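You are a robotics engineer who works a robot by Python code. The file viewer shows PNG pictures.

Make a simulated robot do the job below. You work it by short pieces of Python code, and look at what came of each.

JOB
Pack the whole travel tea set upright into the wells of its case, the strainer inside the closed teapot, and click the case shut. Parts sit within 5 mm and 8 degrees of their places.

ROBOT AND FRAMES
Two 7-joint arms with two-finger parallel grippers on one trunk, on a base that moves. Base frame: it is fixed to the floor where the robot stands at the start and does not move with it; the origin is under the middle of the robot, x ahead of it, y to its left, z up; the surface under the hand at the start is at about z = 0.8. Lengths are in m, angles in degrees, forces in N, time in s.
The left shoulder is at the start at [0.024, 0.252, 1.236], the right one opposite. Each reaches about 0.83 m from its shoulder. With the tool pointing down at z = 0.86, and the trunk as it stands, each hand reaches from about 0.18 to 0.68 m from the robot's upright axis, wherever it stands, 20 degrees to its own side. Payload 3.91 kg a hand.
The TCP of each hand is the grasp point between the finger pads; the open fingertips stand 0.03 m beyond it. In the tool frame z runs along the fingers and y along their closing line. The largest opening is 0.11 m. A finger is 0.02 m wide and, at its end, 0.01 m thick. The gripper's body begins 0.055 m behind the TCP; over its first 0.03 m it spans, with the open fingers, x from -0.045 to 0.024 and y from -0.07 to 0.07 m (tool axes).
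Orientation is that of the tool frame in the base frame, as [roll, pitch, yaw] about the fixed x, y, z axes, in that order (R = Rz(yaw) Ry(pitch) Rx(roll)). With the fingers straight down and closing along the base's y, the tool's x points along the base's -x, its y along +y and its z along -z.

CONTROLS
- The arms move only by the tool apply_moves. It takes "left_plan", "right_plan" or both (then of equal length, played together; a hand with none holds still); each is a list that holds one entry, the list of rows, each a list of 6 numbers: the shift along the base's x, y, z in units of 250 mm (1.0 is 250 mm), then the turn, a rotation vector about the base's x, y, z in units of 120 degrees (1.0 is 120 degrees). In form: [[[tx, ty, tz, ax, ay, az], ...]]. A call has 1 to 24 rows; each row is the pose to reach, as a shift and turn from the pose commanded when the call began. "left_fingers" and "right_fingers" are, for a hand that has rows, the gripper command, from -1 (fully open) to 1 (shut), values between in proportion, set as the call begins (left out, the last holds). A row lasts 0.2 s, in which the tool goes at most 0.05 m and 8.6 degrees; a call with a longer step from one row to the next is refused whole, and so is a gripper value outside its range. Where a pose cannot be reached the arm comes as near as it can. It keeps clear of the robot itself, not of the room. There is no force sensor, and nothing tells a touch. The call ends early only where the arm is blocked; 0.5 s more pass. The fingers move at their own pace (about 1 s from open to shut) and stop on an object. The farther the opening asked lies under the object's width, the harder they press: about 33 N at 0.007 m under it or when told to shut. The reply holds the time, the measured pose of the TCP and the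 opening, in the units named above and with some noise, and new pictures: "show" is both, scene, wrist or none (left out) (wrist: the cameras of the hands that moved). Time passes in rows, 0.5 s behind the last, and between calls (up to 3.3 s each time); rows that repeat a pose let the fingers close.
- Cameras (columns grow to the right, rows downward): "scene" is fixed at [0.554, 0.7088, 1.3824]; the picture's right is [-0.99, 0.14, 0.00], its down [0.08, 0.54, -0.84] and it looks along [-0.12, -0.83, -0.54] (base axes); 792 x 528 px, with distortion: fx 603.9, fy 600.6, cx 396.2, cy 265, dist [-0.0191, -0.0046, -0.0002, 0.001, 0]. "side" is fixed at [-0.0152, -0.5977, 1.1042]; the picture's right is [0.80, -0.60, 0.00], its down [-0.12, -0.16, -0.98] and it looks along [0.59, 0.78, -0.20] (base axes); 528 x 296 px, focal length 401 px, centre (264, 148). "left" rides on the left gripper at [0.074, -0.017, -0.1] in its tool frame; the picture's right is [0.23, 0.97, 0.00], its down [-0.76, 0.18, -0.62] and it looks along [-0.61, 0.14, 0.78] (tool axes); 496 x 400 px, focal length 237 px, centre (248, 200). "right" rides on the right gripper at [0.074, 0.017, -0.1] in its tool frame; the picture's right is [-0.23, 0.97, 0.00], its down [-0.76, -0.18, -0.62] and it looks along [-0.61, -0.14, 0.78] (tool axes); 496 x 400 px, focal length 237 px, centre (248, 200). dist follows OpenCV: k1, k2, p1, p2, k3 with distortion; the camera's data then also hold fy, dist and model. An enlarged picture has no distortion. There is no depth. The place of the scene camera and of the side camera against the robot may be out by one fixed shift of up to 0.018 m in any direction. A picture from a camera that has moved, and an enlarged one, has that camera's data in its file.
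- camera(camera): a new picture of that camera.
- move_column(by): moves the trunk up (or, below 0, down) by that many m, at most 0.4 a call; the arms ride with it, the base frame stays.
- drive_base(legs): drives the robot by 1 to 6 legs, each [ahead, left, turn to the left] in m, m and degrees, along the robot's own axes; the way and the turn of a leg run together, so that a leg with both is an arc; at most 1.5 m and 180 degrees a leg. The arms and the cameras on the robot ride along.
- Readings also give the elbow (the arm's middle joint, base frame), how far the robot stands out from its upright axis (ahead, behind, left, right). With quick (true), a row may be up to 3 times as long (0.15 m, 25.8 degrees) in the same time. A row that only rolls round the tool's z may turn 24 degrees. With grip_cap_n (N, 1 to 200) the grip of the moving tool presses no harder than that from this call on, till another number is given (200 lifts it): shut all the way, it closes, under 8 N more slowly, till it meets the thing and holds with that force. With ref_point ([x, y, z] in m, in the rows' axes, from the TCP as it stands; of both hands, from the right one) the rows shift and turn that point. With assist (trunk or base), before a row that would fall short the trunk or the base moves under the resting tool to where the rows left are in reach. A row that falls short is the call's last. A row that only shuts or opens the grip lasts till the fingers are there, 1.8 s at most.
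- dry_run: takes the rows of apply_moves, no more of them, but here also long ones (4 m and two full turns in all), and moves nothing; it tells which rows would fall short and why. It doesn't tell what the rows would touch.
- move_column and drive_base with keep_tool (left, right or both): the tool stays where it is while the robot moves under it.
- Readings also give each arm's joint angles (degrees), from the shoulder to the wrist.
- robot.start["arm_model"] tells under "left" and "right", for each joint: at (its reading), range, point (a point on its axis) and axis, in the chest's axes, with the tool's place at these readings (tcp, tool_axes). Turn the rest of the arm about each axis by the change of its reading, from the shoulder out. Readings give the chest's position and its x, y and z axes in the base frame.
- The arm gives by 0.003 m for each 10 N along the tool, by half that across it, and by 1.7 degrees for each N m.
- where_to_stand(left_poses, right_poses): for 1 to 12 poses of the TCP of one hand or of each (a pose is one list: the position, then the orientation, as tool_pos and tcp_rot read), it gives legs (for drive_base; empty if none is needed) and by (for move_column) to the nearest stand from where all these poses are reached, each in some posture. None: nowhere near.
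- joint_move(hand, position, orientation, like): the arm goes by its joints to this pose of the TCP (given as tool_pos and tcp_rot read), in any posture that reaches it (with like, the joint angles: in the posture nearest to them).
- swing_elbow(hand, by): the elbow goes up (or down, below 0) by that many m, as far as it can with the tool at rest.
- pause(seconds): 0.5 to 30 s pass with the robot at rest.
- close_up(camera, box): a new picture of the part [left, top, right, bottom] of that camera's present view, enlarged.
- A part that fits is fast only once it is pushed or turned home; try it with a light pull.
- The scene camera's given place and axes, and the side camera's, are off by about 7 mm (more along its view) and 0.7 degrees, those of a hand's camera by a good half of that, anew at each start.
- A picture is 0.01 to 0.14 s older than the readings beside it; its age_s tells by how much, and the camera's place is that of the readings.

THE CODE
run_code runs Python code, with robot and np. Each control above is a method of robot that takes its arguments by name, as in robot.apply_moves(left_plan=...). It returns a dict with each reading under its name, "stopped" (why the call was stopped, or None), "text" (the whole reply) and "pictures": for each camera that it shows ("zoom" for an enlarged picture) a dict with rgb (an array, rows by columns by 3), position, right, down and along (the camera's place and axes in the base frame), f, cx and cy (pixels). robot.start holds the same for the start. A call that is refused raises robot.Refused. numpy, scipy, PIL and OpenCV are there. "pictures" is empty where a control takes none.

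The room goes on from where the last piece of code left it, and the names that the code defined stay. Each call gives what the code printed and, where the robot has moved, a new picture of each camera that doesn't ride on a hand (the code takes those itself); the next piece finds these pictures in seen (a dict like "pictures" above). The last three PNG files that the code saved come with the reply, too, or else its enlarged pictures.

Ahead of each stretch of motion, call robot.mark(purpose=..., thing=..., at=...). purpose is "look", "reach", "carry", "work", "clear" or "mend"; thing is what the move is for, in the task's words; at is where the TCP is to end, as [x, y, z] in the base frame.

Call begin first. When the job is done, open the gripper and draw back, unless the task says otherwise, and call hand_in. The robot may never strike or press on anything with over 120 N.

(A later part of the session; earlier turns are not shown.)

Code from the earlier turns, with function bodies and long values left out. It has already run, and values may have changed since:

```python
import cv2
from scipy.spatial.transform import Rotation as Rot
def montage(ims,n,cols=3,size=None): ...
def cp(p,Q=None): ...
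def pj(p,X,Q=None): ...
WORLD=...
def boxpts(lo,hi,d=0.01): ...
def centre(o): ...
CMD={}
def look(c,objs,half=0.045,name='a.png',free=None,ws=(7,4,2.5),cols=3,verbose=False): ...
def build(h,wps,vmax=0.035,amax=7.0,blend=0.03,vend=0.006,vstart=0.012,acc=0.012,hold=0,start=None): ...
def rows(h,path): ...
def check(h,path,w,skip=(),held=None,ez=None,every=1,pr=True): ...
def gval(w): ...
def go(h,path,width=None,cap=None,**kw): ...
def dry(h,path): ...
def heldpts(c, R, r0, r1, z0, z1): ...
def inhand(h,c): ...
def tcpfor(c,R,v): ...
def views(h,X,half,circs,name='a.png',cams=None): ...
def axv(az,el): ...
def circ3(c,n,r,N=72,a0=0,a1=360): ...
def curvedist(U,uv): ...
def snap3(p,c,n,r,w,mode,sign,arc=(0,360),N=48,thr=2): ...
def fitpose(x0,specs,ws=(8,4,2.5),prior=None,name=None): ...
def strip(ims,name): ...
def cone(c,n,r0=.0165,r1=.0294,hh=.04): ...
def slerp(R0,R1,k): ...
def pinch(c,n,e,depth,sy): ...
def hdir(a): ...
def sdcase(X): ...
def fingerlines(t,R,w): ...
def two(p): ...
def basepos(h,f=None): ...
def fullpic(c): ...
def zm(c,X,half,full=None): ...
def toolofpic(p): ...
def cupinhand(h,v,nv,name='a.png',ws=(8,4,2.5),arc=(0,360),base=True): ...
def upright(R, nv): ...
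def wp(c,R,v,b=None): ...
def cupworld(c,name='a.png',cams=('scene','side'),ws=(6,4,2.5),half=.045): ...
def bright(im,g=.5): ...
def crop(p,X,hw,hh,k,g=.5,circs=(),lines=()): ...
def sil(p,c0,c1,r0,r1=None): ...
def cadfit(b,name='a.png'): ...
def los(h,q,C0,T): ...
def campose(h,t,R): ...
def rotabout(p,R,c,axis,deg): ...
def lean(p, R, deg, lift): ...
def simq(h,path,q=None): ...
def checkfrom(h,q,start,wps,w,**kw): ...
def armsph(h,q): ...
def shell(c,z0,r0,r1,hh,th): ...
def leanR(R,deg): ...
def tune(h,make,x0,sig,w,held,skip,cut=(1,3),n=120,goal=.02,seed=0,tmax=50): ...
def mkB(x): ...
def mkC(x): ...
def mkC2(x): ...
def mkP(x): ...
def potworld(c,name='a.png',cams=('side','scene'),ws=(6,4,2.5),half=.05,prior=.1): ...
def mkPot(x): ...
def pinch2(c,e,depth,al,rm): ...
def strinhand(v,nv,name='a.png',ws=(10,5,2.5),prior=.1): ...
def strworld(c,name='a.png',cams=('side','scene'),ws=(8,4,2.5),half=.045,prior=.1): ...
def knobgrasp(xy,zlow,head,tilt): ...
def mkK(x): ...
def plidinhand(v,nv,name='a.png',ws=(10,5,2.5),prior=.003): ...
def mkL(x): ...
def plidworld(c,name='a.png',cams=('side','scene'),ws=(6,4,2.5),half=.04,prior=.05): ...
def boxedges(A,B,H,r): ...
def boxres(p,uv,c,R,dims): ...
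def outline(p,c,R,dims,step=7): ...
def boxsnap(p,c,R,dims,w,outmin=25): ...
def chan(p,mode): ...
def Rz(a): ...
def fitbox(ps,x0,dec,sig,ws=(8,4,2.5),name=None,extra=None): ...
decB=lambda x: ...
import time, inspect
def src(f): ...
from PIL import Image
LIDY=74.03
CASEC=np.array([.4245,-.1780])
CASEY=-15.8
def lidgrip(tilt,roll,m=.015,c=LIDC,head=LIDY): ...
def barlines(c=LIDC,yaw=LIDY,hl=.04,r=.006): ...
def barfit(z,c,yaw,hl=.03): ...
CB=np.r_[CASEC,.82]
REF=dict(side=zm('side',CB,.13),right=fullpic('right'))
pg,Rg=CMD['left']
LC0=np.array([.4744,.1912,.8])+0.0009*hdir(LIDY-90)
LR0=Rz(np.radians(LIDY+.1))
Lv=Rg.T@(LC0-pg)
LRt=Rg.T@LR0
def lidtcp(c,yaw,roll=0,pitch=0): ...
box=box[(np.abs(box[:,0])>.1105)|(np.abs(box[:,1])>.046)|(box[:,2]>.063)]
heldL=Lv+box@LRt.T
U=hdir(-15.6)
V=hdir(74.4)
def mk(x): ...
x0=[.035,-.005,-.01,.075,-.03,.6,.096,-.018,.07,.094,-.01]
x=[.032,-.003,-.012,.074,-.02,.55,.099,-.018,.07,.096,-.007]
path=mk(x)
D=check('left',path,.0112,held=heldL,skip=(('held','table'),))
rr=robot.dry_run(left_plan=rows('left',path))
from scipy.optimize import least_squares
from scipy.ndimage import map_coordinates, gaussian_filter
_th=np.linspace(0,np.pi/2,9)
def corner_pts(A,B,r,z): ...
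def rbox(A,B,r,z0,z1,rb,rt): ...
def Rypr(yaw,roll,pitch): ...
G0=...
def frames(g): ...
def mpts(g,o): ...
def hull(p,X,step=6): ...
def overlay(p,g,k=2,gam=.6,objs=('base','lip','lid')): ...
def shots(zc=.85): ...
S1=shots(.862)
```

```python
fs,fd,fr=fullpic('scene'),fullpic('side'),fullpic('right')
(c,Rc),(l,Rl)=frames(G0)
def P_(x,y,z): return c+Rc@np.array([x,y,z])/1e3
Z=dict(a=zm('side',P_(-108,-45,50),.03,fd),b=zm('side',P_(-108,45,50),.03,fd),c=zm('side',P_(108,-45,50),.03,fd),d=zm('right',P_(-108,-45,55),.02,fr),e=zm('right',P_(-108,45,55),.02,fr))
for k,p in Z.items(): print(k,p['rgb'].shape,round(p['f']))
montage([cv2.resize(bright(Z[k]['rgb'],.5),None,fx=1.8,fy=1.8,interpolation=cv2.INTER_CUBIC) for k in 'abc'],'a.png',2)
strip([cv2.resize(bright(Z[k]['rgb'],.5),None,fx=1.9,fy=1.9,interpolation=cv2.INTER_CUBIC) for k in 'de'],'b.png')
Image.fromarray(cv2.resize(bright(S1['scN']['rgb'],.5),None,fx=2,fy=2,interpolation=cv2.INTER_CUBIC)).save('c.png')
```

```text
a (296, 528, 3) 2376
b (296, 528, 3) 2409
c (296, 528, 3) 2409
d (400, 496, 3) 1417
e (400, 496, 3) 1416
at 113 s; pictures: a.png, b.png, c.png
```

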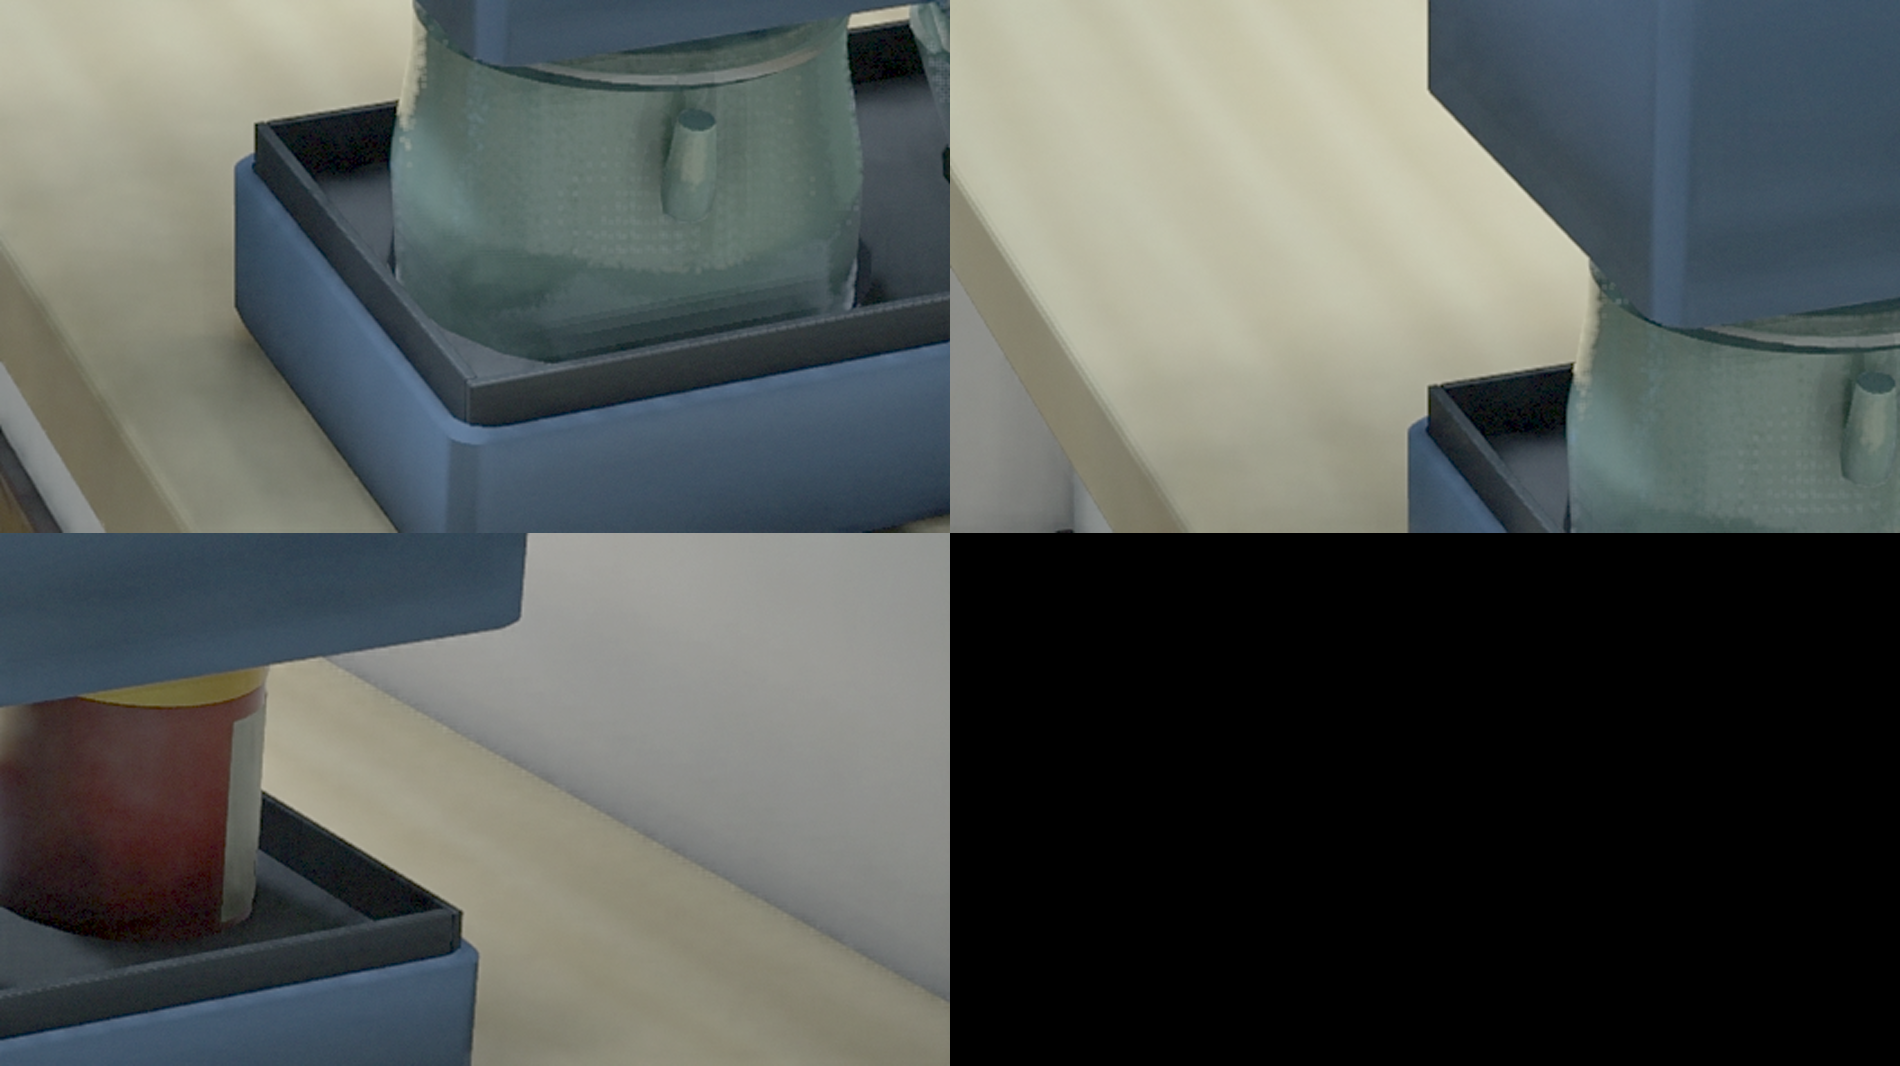

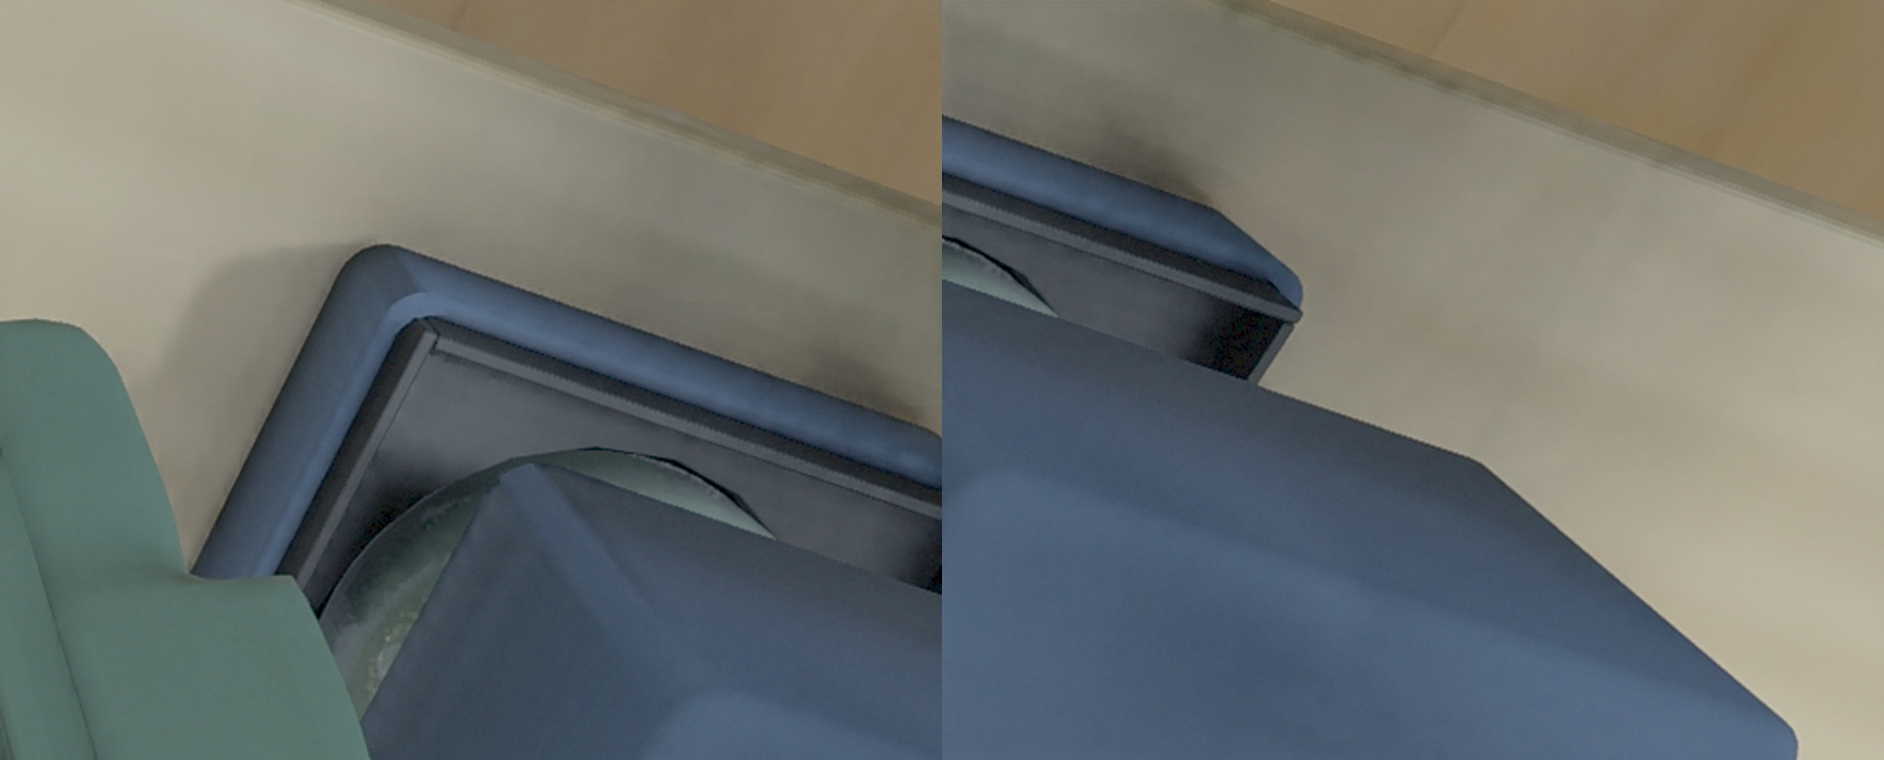

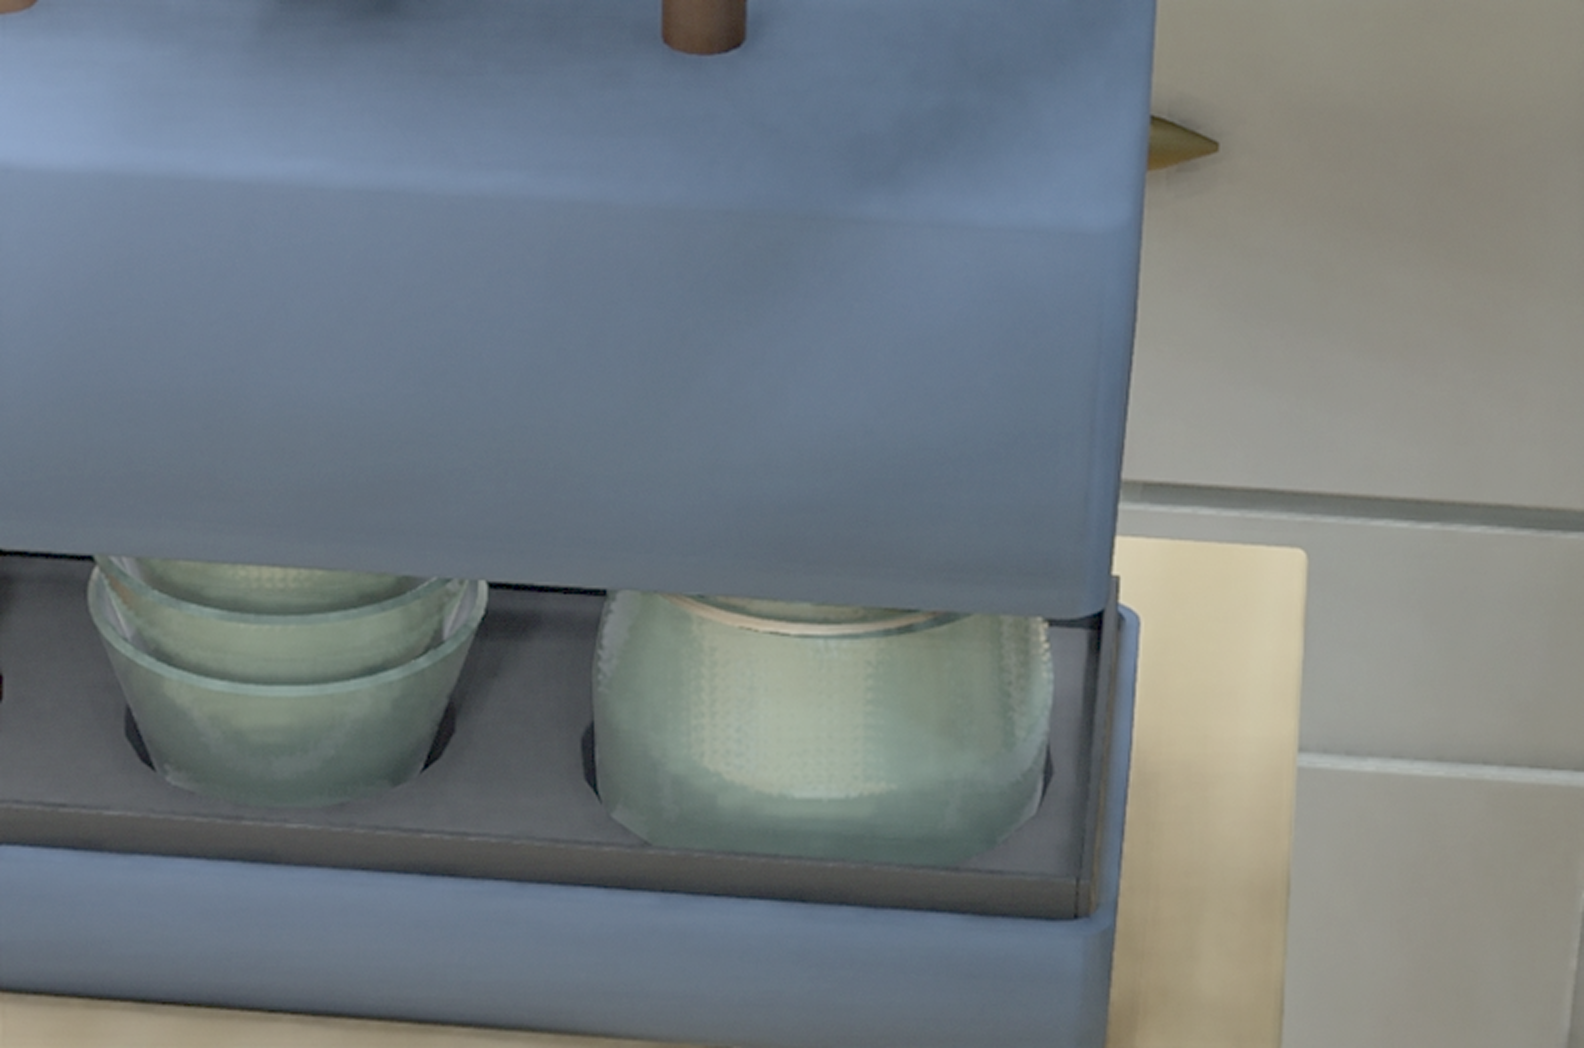

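```python
G0.update(hj=24.5,lx=2.8,LA=110.,LB=46.2,rb=3.5,r=3.5,Lr=3.5,Lrt=3.5,rt=2.5,hb=25.)
CAMK=[c_+k for c_ in('scene','side','right') for k in('_x','_y','_z','_a','_b','_c')]
for k in CAMK: G0[k]=0.
def mpts(g,o):
    (c,Rc),(l,Rl)=frames(g)
    if o=='base': return c+rbox(g['A'],g['B'],g['r'],0,g['hb'],g['rb'],g['rt'])/1e3@Rc.T
    if o=='lip': return c+np.array([[sx*g['a'],sy*g['b'],z] for sx in(1,-1) for sy in(1,-1) for z in(g['hj'],g['hl'])])/1e3@Rc.T
    if o=='lid': return l+rbox(g['LA'],g['LB'],g['Lr'],0,g['LH'],0,g['Lrt'])/1e3@Rl.T
CC=np.r_[CASEC,.83]
def camwarp(g,cam,X): # small rigid error of each camera, taken round the case
    d=np.array([g[cam+k] for k in('_x','_y','_z','_a','_b','_c')])
    return CC+(X-CC)@Rot.from_rotvec(np.radians(d[3:])).as_matrix().T+d[:3]/1e3
def PJ(p,X):
    if '_q' not in p: p['_q']=cp(p)
    q=p['_q'];c=(X-q['position'])@q['_B'].T
    return np.c_[q['cx']+q['f']*c[:,0]/c[:,2],q['cy']+q['f']*c[:,1]/c[:,2]]
def hull(p,X,step=6):
    Uv=PJ(p,X);idx=cv2.convexHull(Uv.astype(np.float32),returnPoints=False)[:,0];idx=np.r_[idx,idx[0]];Hh=Uv[idx]
    s=np.r_[0,np.cumsum(np.linalg.norm(np.diff(Hh,axis=0),axis=1))];t=np.arange(0,s[-1],step)
    at=lambda t,Y:np.stack([np.interp(t%s[-1],s,Y[:,k]) for k in range(Y.shape[1])],1)
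    Q=at(t,Hh);T=at(t+.3,Hh)-at(t-.3,Hh);N=np.c_[T[:,1],-T[:,0]];N/=np.linalg.norm(N,axis=1)[:,None];N*=np.sign(((Q-Q.mean(0))*N).sum(1))[:,None]
    return Q,N,at(t,X[idx]),Hh
def samp(p,Q):
    if '_sm' not in p: p['_sm']=gaussian_filter(p['rgb'].astype(float),(.7,.7,0))
    return np.stack([map_coordinates(p['_sm'][...,i],[Q[...,1]-.5,Q[...,0]-.5],order=1,mode='nearest') for i in range(3)],-1)
blu=lambda C:(C[...,2]-C[...,0])/(C.sum(-1)/3+12)
def edges(p,g,o,wmm):
    X=camwarp(g,p['cam'],mpts(g,o));Q,N,X3,Hh=hull(p,X,7);H,W=p['rgb'].shape[:2]
    k=p['_q']['f']/np.linalg.norm(CC-p['_q']['position'])/1e3;w=max(2.5,wmm*k)
    ok=(Q[:,0]>w+6)&(Q[:,0]<W-w-6)&(Q[:,1]>w+6)&(Q[:,1]<H-w-6)
    if o!='lid':
        Hl=hull(p,camwarp(g,p['cam'],mpts(g,'lid')))[3].astype(np.float32)
        ok&=np.array([cv2.pointPolygonTest(Hl,(float(a),float(b)),True)<-(w+2) for a,b in Q])
    if o=='base':
        Hl=hull(p,camwarp(g,p['cam'],mpts(g,'lip')))[3].astype(np.float32)
        ok&=np.array([cv2.pointPolygonTest(Hl,(float(a),float(b)),True)<-.8*k for a,b in Q])
    Q,N,X3=Q[ok],N[ok],X3[ok]
    if not len(Q): return np.zeros((0,2)),k
    t=np.arange(-w-1,w+1.01,.25);T=np.c_[-N[:,1],N[:,0]]
    pr=sum(samp(p,Q[:,None]+s*T[:,None]+t[None,:,None]*N[:,None]) for s in(-2,0,2))/3
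    gr=np.linalg.norm(pr[:,4:]-pr[:,:-4],axis=2);tt=t[2:-2];out=[]
    for j in range(len(Q)):
        i=gr[j].argmax()
        if i<3 or i>len(tt)-4 or gr[j,i]<3.5: continue
        a=max(i-5,0);b=i+6;ww=np.clip(gr[j,a:b]-.6*gr[j,i],0,None);e=Q[j]+N[j]*(tt[a:b]@ww/ww.sum())
        ci,co,ci2=samp(p,np.array([e-3*N[j],e+3*N[j],e-5*N[j]]))
        if o=='lip': good=blu(ci)<.3 and ci.mean()<60 and (co.mean()>ci.mean()+25 or blu(co)>blu(ci)+.2) and ci[1]<ci[2]+4
        else: good=max(blu(ci),blu(ci2))>.22 and blu(co)<.2 and ci2[2]>ci2[1]+1
        if good: out.append(e)
    return np.array(out).reshape(-1,2),k
def fit3(PS,g,sig,ws=(2.5,1.2,.7),prior=None,objs=('base','lip','lid'),link=None):
    g=dict(g);prior=prior or dict(g);keys=list(sig);s=np.array([sig[k] for k in keys]);x0=np.array([prior[k] for k in keys])
    for w in ws:
        E=[]
        for n,p in PS.items():
            for o in objs:
                e,k=edges(p,g,o,w)
                if len(e):
                    Q,N,_,_=hull(p,camwarp(g,p['cam'],mpts(g,o)),1.);j=((e[:,None]-Q[None])**2).sum(2).argmin(1);E.append((n,o,e,N[j],Q[j],k))
        def parts(g):
            M={o:mpts(g,o) for o in objs};Wp={};out=[]
            for n,o,e,N,Q,k in E:
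                p=PS[n]
                if (p['cam'],o) not in Wp: Wp[p['cam'],o]=camwarp(g,p['cam'],M[o])
                Uv=PJ(p,Wp[p['cam'],o]);Hh=Uv[cv2.convexHull(Uv.astype(np.float32),returnPoints=False)[:,0]]
                d=np.roll(Hh,-1,0)-Hh;L=np.linalg.norm(d,axis=1);m=L>1e-3;nn=np.c_[d[m,1],-d[m,0]]/L[m,None];h=Hh[m];nn*=np.sign(((h-Hh.mean(0))*nn).sum(1))[:,None]
                out.append((e@nn.T-(h*nn).sum(1)).max(1)/k)
            return out
        sc=max(.12,w/5)
        def f(x):
            gg=dict(g);gg.update(zip(keys,x))
            if link: link(gg)
            r=np.concatenate(parts(gg))/sc;r=np.sign(r)*np.sqrt(np.log1p(r*r))*.4
            return np.r_[r,(x-x0)/s]
        sol=least_squares(f,[g[k] for k in keys],x_scale=s,diff_step=None,jac=lambda x:np.array([(f(x+np.eye(len(x))[i]*2e-3)-f(x-np.eye(len(x))[i]*2e-3))/4e-3 for i in range(len(x))]).T,max_nfev=14)
        g.update(zip(keys,sol.x))
        if link: link(g)
    sd=dict(zip(keys,np.sqrt(np.diag(np.linalg.inv(sol.jac.T@sol.jac)))))
    return g,sd,[(n,o,e,r) for (n,o,e,N,Q,k),r in zip(E,parts(g))]
def draw(PS,g,res,names,k=1):
    ims=[]
    for n in names:
        p=PS[n];im=cv2.resize(bright(p['rgb'],.55),None,fx=k,fy=k,interpolation=cv2.INTER_CUBIC)
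        for n2,o,e,r in res:
            if n2==n:
                for (u,v),x in zip(e*k,r): cv2.circle(im,(int((u-.5)*16),int((v-.5)*16)),24,((255,255,0) if o!='lip' else (0,255,0)) if abs(x)<.2 else (255,0,0) if x>0 else (0,255,255),-1,cv2.LINE_AA,4)
        ims.append(im)
    return ims
def shots(g):
    fs,fd,fr=fullpic('scene'),fullpic('side'),fullpic('right');(c,Rc),_=frames(g);P_=lambda x,y,z:c+Rc@np.array([x,y,z])/1e3;z=g['lz']
    S=dict(scN=zm('scene',P_(-45,0,(z+64)/2),.06,fs),scF=zm('scene',P_(50,0,30),.06,fs))
    for n,X in dict(sd1=(-105,0,22),sd2=(70,-45,25),sd3=(-105,5,z+35),sd4=(75,-20,z+38)).items(): S[n]=zm('side',P_(*X),.03,fd)
    S['rt1']=zm('right',P_(-108,-20,30),.02,fr);S['rt2']=zm('right',P_(-108,25,z+20),.02,fr)
    return S
S1=shots(G0)
SIGC={}
for c_ in('scene','side','right'):
    for k in('_x','_y','_z'): SIGC[c_+k]={'scene':.5,'side':1.,'right':2.}[c_]
    for k in('_a','_b','_c'): SIGC[c_+k]={'scene':.1,'side':.1,'right':.4}[c_]
SIGL=dict(lx=5,ly=5,lz=5,lyaw=2,lroll=2,lpitch=2)
SIGS=dict(cx=2,cy=2,cyaw=1,A=1.5,B=1.5,r=1.5,rb=2,hb=2,rt=1,a=1.5,b=1.5,hl=1.5,hj=2,LA=2,LB=2,LH=2,Lr=1.5,Lrt=1.5)
t0=time.time();g1,sd1,res1=fit3(S1,G0,{**SIGL,**SIGS,**SIGC});print(time.time()-t0)
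print(', '.join(f'{k} {g1[k]:.2f}±{sd1[k]:.2f}' for k in sd1))
print([(n,o,len(r),round(np.median(np.abs(r)),2)) for n,o,e,r in res1])
montage(draw(S1,g1,res1,['scN','scF'],1.2),'a.png',2);montage(draw(S1,g1,res1,['sd3','sd4','sd1','sd2'],1.8),'b.png',2);montage(draw(S1,g1,res1,['rt1','rt2'],1.8),'c.png',2)
```

```text
26.601106643676758
lx 3.17±0.31, ly 0.57±0.34, lz 77.33±0.35, lyaw -0.14±0.10, lroll 0.33±0.20, lpitch 0.18±0.07, cx 424.95±0.43, cy -177.86±0.57, cyaw -15.93±0.09, A 111.54±0.10, B 46.67±0.19, r 5.62±0.47, rb 3.76±0.56, hb 26.54±0.81, rt 2.06±0.90, a 109.00±0.10, b 44.13±0.20, hl 31.44±0.31, hj 25.89±0.26, LA 111.07±0.33, LB 46.97±0.28, LH 62.56±0.63, Lr 5.38±0.76, Lrt 3.35±1.04, scene_x 0.02±0.44, scene_y 0.10±0.47, scene_z -0.09±0.39, scene_a -0.07±0.09, scene_b -0.00±0.06, scene_c 0.02±0.09, side_x -0.11±0.55, side_y -0.09±0.73, side_z -0.13±0.33, side_a -0.01±0.08, side_b 0.07±0.05, side_c -0.02±0.09, right_x 0.49±0.53, right_y -1.09±0.72, right_z -0.61±0.87, right_a -0.25±0.19, right_b 0.03±0.11, right_c -0.08±0.11
[('scN', 'base', 27, np.float64(0.02)), ('scN', 'lip', 101, np.float64(0.08)), ('scN', 'lid', 127, np.float64(0.06)), ('scF', 'base', 95, np.float64(0.05)), ('scF', 'lip', 99, np.float64(0.03)), ('scF', 'lid', 79, np.float64(0.05)), ('sd1', 'base', 46, np.float64(0.05)), ('sd1', 'lip', 48, np.float64(0.02)), ('sd1', 'lid', 3, np.float64(0.59)), ('sd2', 'base', 60, np.float64(0.1)), ('sd2', 'lip', 73, np.float64(0.08)), ('sd3', 'lid', 44, np.float64(0.03)), ('sd4', 'lid', 55, np.float64(0.01)), ('rt1', 'base', 80, np.float64(0.03)), ('rt1', 'lip', 69, np.float64(0.03)), ('rt1', 'lid', 29, np.float64(0.04)), ('rt2', 'base', 28, np.float64(0.03)), ('rt2', 'lip', 29, np.float64(0.05)), ('rt2', 'lid', 62, np.float64(0.02))]
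at 113 s; pictures: a.png, b.png, c.png
```

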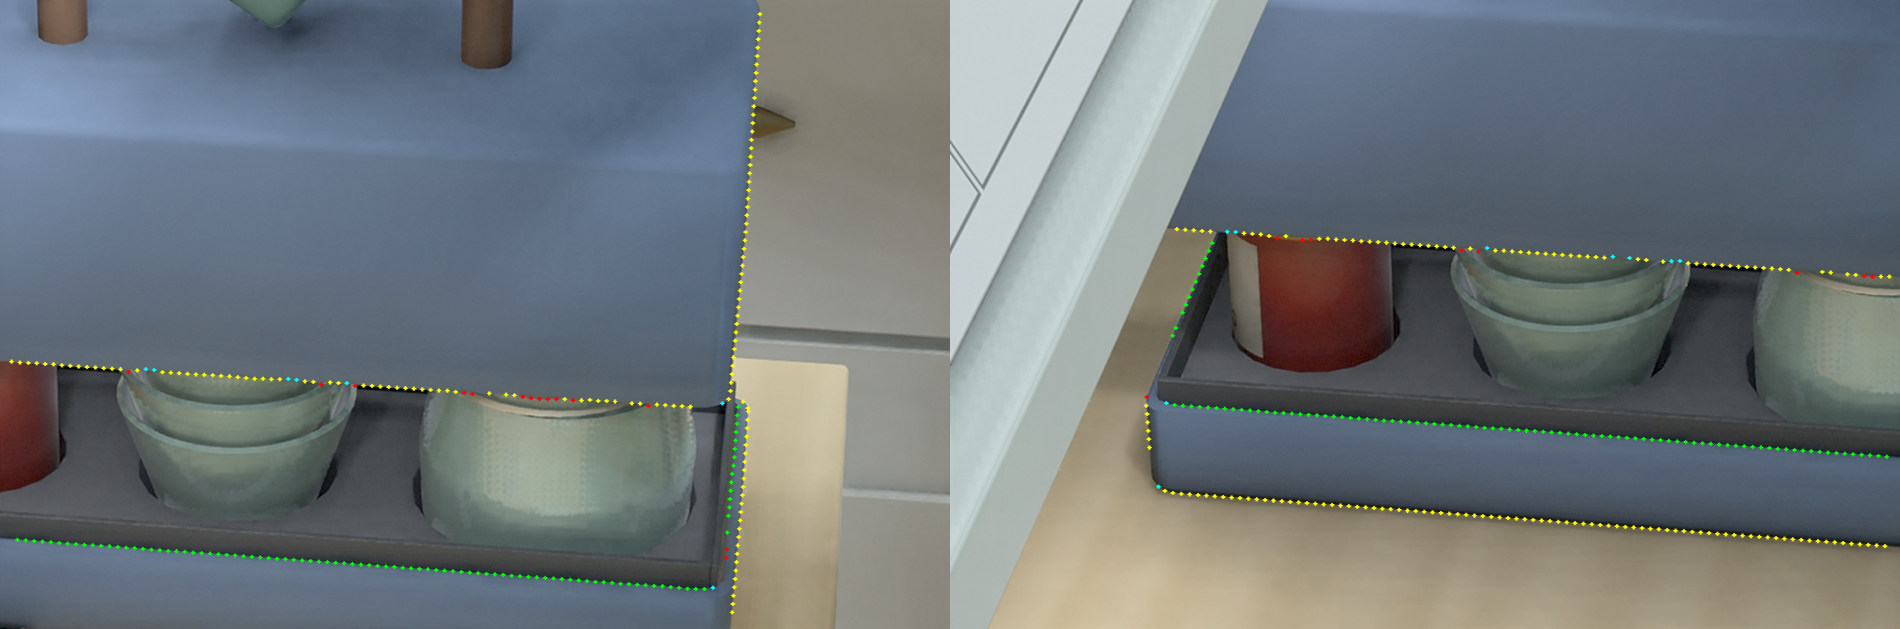

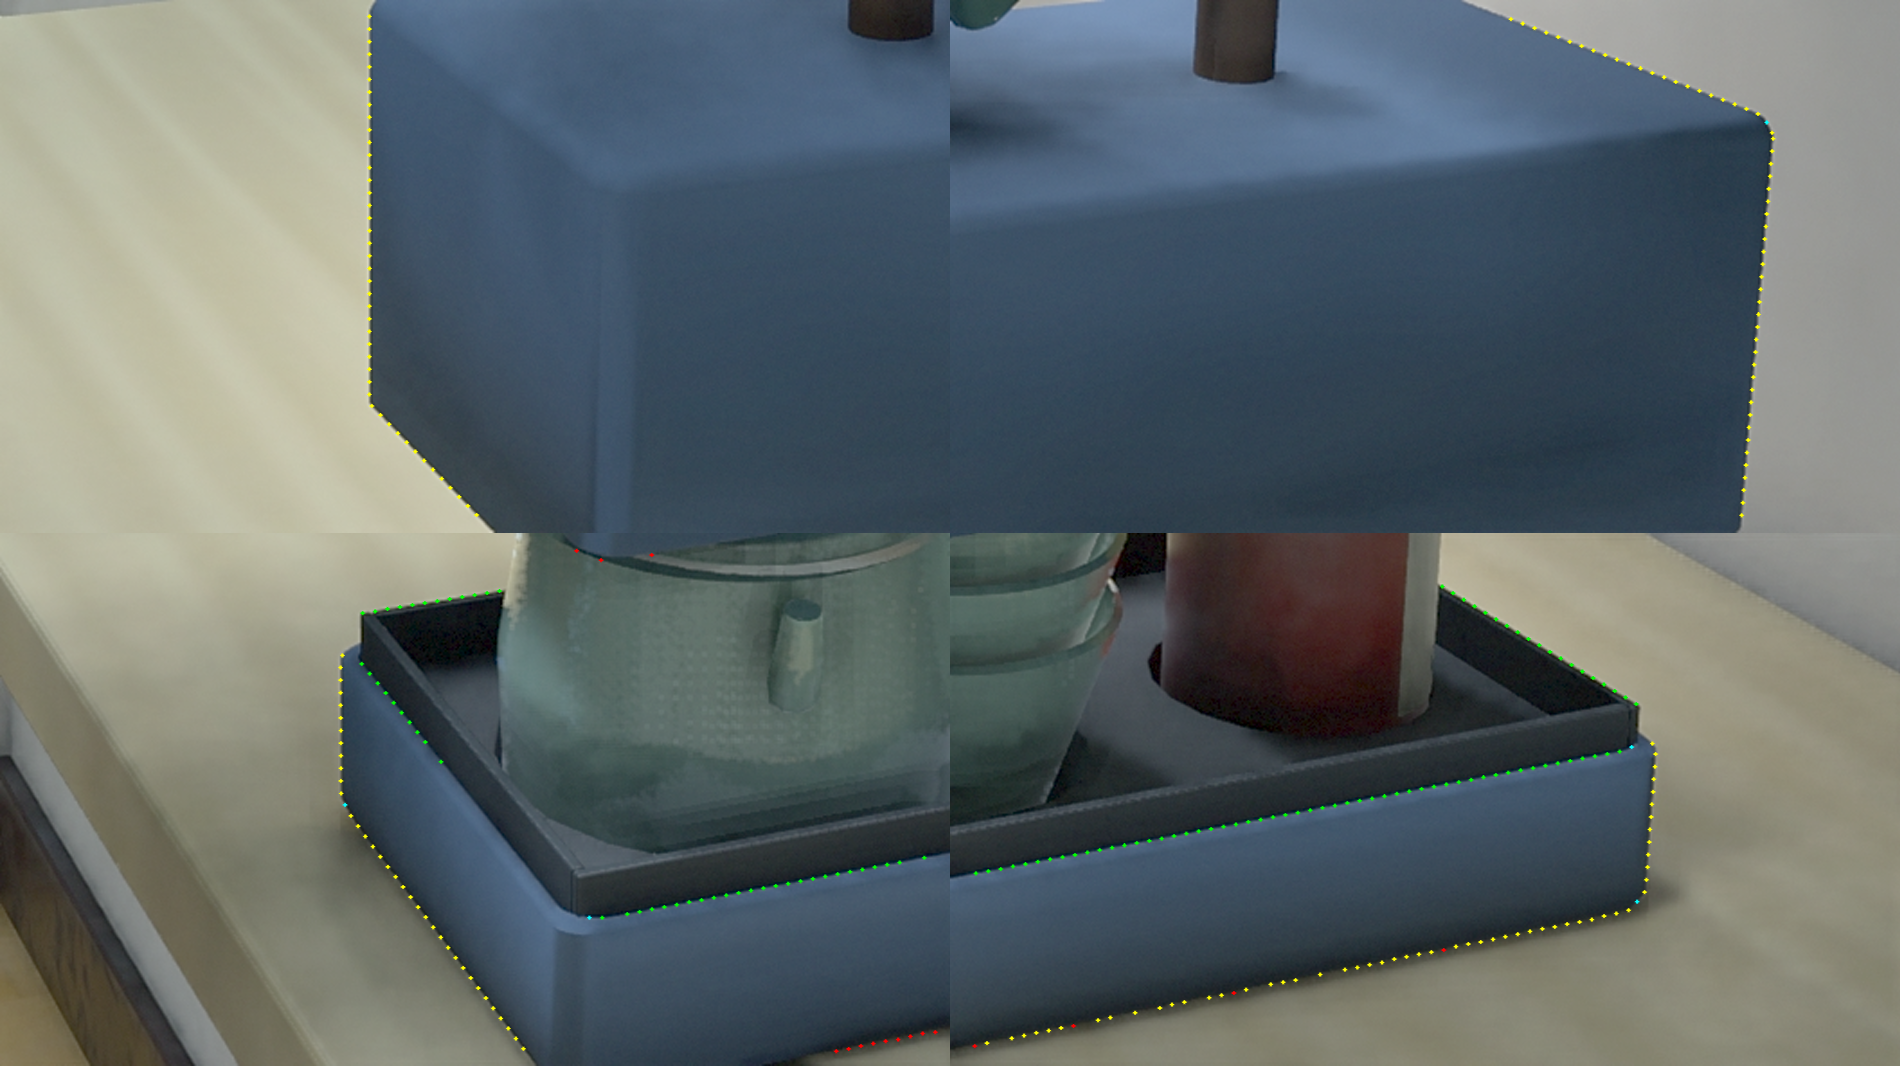

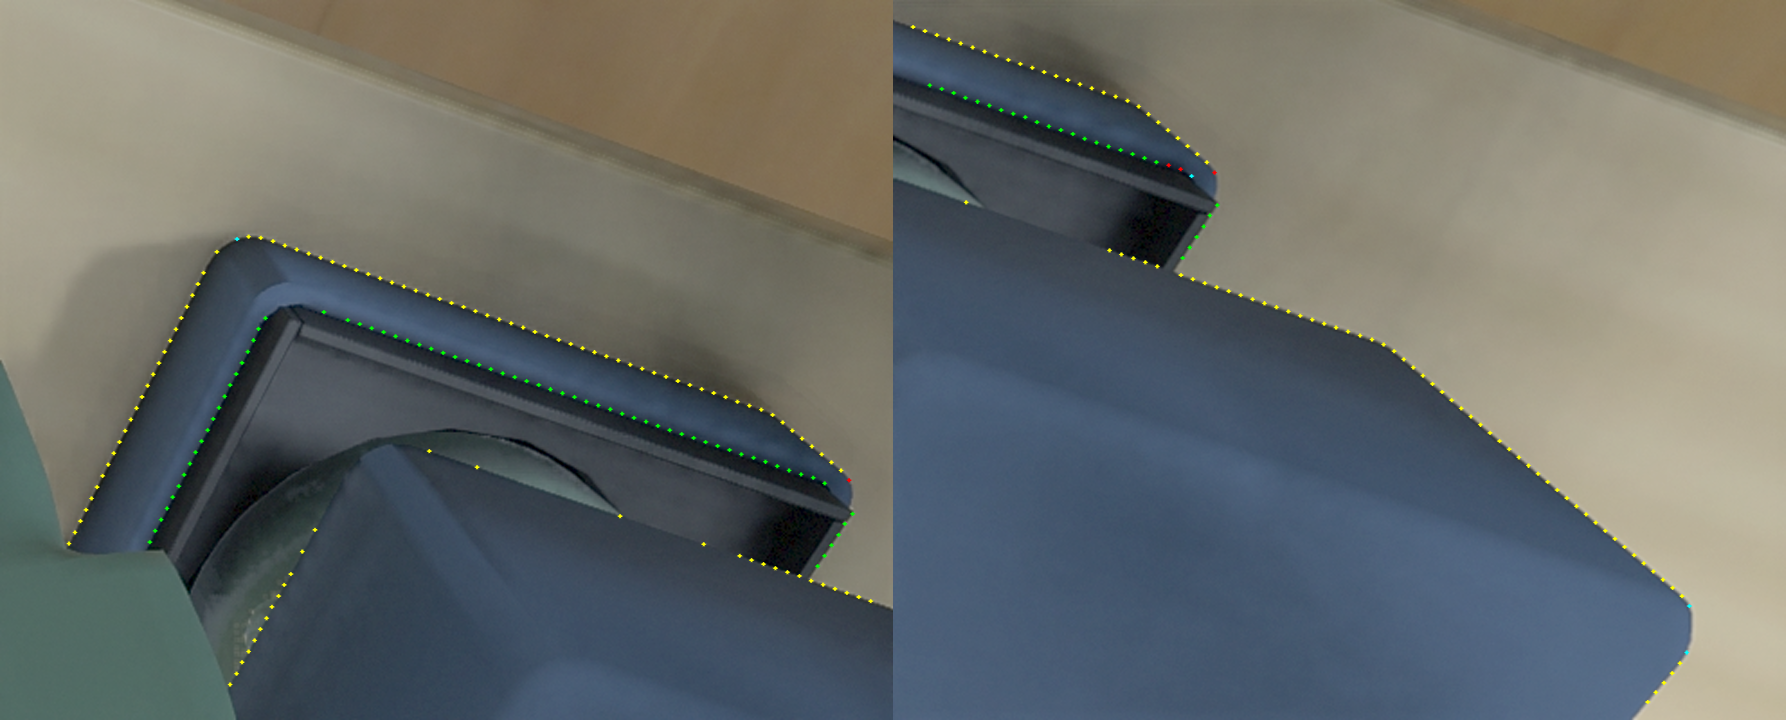

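```python
def shots(g):
    fs,fd,fr=fullpic('scene'),fullpic('side'),fullpic('right');(c,Rc),_=frames(g);P_=lambda x,y,z:c+Rc@np.array([x,y,z])/1e3;z=g['lz']
    S=dict(scN=zm('scene',P_(-45,20,28),.06,fs),scF=zm('scene',P_(50,20,30),.06,fs),scT=zm('scene',P_(-25,-10,z+45),.06,fs))
    for n,X in dict(sd1=(-95,-10,22),sd2=(70,-45,35),sd3=(-100,15,z+50),sd4=(75,-10,z+55),sd5=(-95,-20,z+5),sd6=(70,-45,z+5)).items():
        if n in('sd5','sd6') and z<50: continue
        S[n]=zm('side',P_(*X),.03,fd)
    S['rt1']=zm('right',P_(-108,-20,30),.02,fr);S['rt2']=zm('right',P_(-108,25,z+20),.02,fr);S['rt3']=zm('right',P_(80,-45,z/2),.02,fr)
    return S
S1=shots(g1)
def link(g): g['LA']=g['A'];g['LB']=g['B'];g['Lr']=g['r']
SIGS2={k:v for k,v in SIGS.items() if k not in('LA','LB','Lr')}
pri=dict(G0);pri.update(r=5,hb=26,hj=26,A=111.5,a=109,b=44)
g1b,sd1b,res1=fit3(S1,g1,{**SIGL,**SIGS2,**SIGC},ws=(1.2,.7),prior=pri,link=link)
print(', '.join(f'{k} {g1b[k]:.2f}±{sd1b[k]:.2f}' for k in sd1b))
print([(n,o,len(r),float(round(np.median(np.abs(r)),2))) for n,o,e,r in res1])
g1c,sd1c,_=fit3(S1,g1b,{**SIGL,**SIGS,**SIGC},ws=(.7,),prior=pri)
print(', '.join(f'{k} {g1c[k]:.2f}±{sd1c[k]:.2f}' for k in list(SIGL)+list(SIGS)))
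montage(draw(S1,g1b,res1,['scN','scF','scT'],1.2),'a.png',2);montage(draw(S1,g1b,res1,['sd3','sd4','sd5','sd6','sd1','sd2'],1.5),'b.png',2);montage(draw(S1,g1b,res1,['rt1','rt2','rt3'],1.3),'c.png',3)
```

```text
lx 3.62±0.08, ly 0.81±0.11, lz 77.10±0.27, lyaw -0.03±0.04, lroll 0.41±0.08, lpitch 0.09±0.03, cx 424.99±0.43, cy -177.67±0.55, cyaw -15.91±0.08, A 111.47±0.09, B 46.58±0.16, r 5.09±0.39, rb 3.42±0.56, hb 26.40±0.73, rt 2.23±0.91, a 108.98±0.09, b 43.97±0.14, hl 31.50±0.29, hj 25.68±0.25, LH 62.49±0.28, Lrt 3.58±0.62, scene_x -0.06±0.43, scene_y 0.05±0.47, scene_z 0.07±0.36, scene_a -0.04±0.08, scene_b 0.01±0.05, scene_c 0.00±0.08, side_x 0.27±0.52, side_y 0.27±0.72, side_z -0.34±0.28, side_a 0.02±0.06, side_b 0.05±0.05, side_c 0.00±0.08, right_x 0.32±0.49, right_y -1.51±0.66, right_z -0.19±0.57, right_a -0.07±0.09, right_b -0.03±0.07, right_c -0.14±0.09
[('scN', 'base', 121, 0.02), ('scN', 'lip', 104, 0.02), ('scN', 'lid', 103, 0.04), ('scF', 'base', 93, 0.01), ('scF', 'lip', 96, 0.03), ('scF', 'lid', 79, 0.06), ('scT', 'base', 1, 0.06), ('scT', 'lid', 190, 0.03), ('sd1', 'base', 58, 0.1), ('sd1', 'lip', 52, 0.02), ('sd2', 'base', 34, 0.2), ('sd2', 'lip', 74, 0.05), ('sd2', 'lid', 29, 0.05), ('sd3', 'lid', 70, 0.02), ('sd4', 'lid', 77, 0.02), ('sd5', 'base', 3, 0.1), ('sd5', 'lip', 29, 0.06), ('sd5', 'lid', 44, 0.14), ('sd6', 'lip', 17, 0.04), ('sd6', 'lid', 75, 0.03), ('rt1', 'base', 76, 0.02), ('rt1', 'lip', 63, 0.05), ('rt1', 'lid', 24, 0.04), ('rt2', 'base', 27, 0.04), ('rt2', 'lip', 30, 0.03), ('rt2', 'lid', 58, 0.04), ('rt3', 'base', 32, 0.03), ('rt3', 'lip', 31, 0.02), ('rt3', 'lid', 14, 0.04)]
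lx 3.42±0.18, ly 0.69±0.17, lz 77.29±0.28, lyaw -0.02±0.04, lroll 0.36±0.11, lpitch 0.08±0.03, cx 424.94±0.43, cy -177.83±0.56, cyaw -15.90±0.08, A 111.52±0.10, B 46.56±0.16, r 5.31±0.45, rb 3.58±0.56, hb 26.54±0.75, rt 2.28±0.90, a 109.02±0.10, b 44.07±0.14, hl 31.47±0.30, hj 25.84±0.26, LA 111.31±0.18, LB 46.78±0.25, LH 62.28±0.32, Lr 5.39±0.58, Lrt 3.64±0.58
at 113 s; pictures: a.png, b.png, c.png
```

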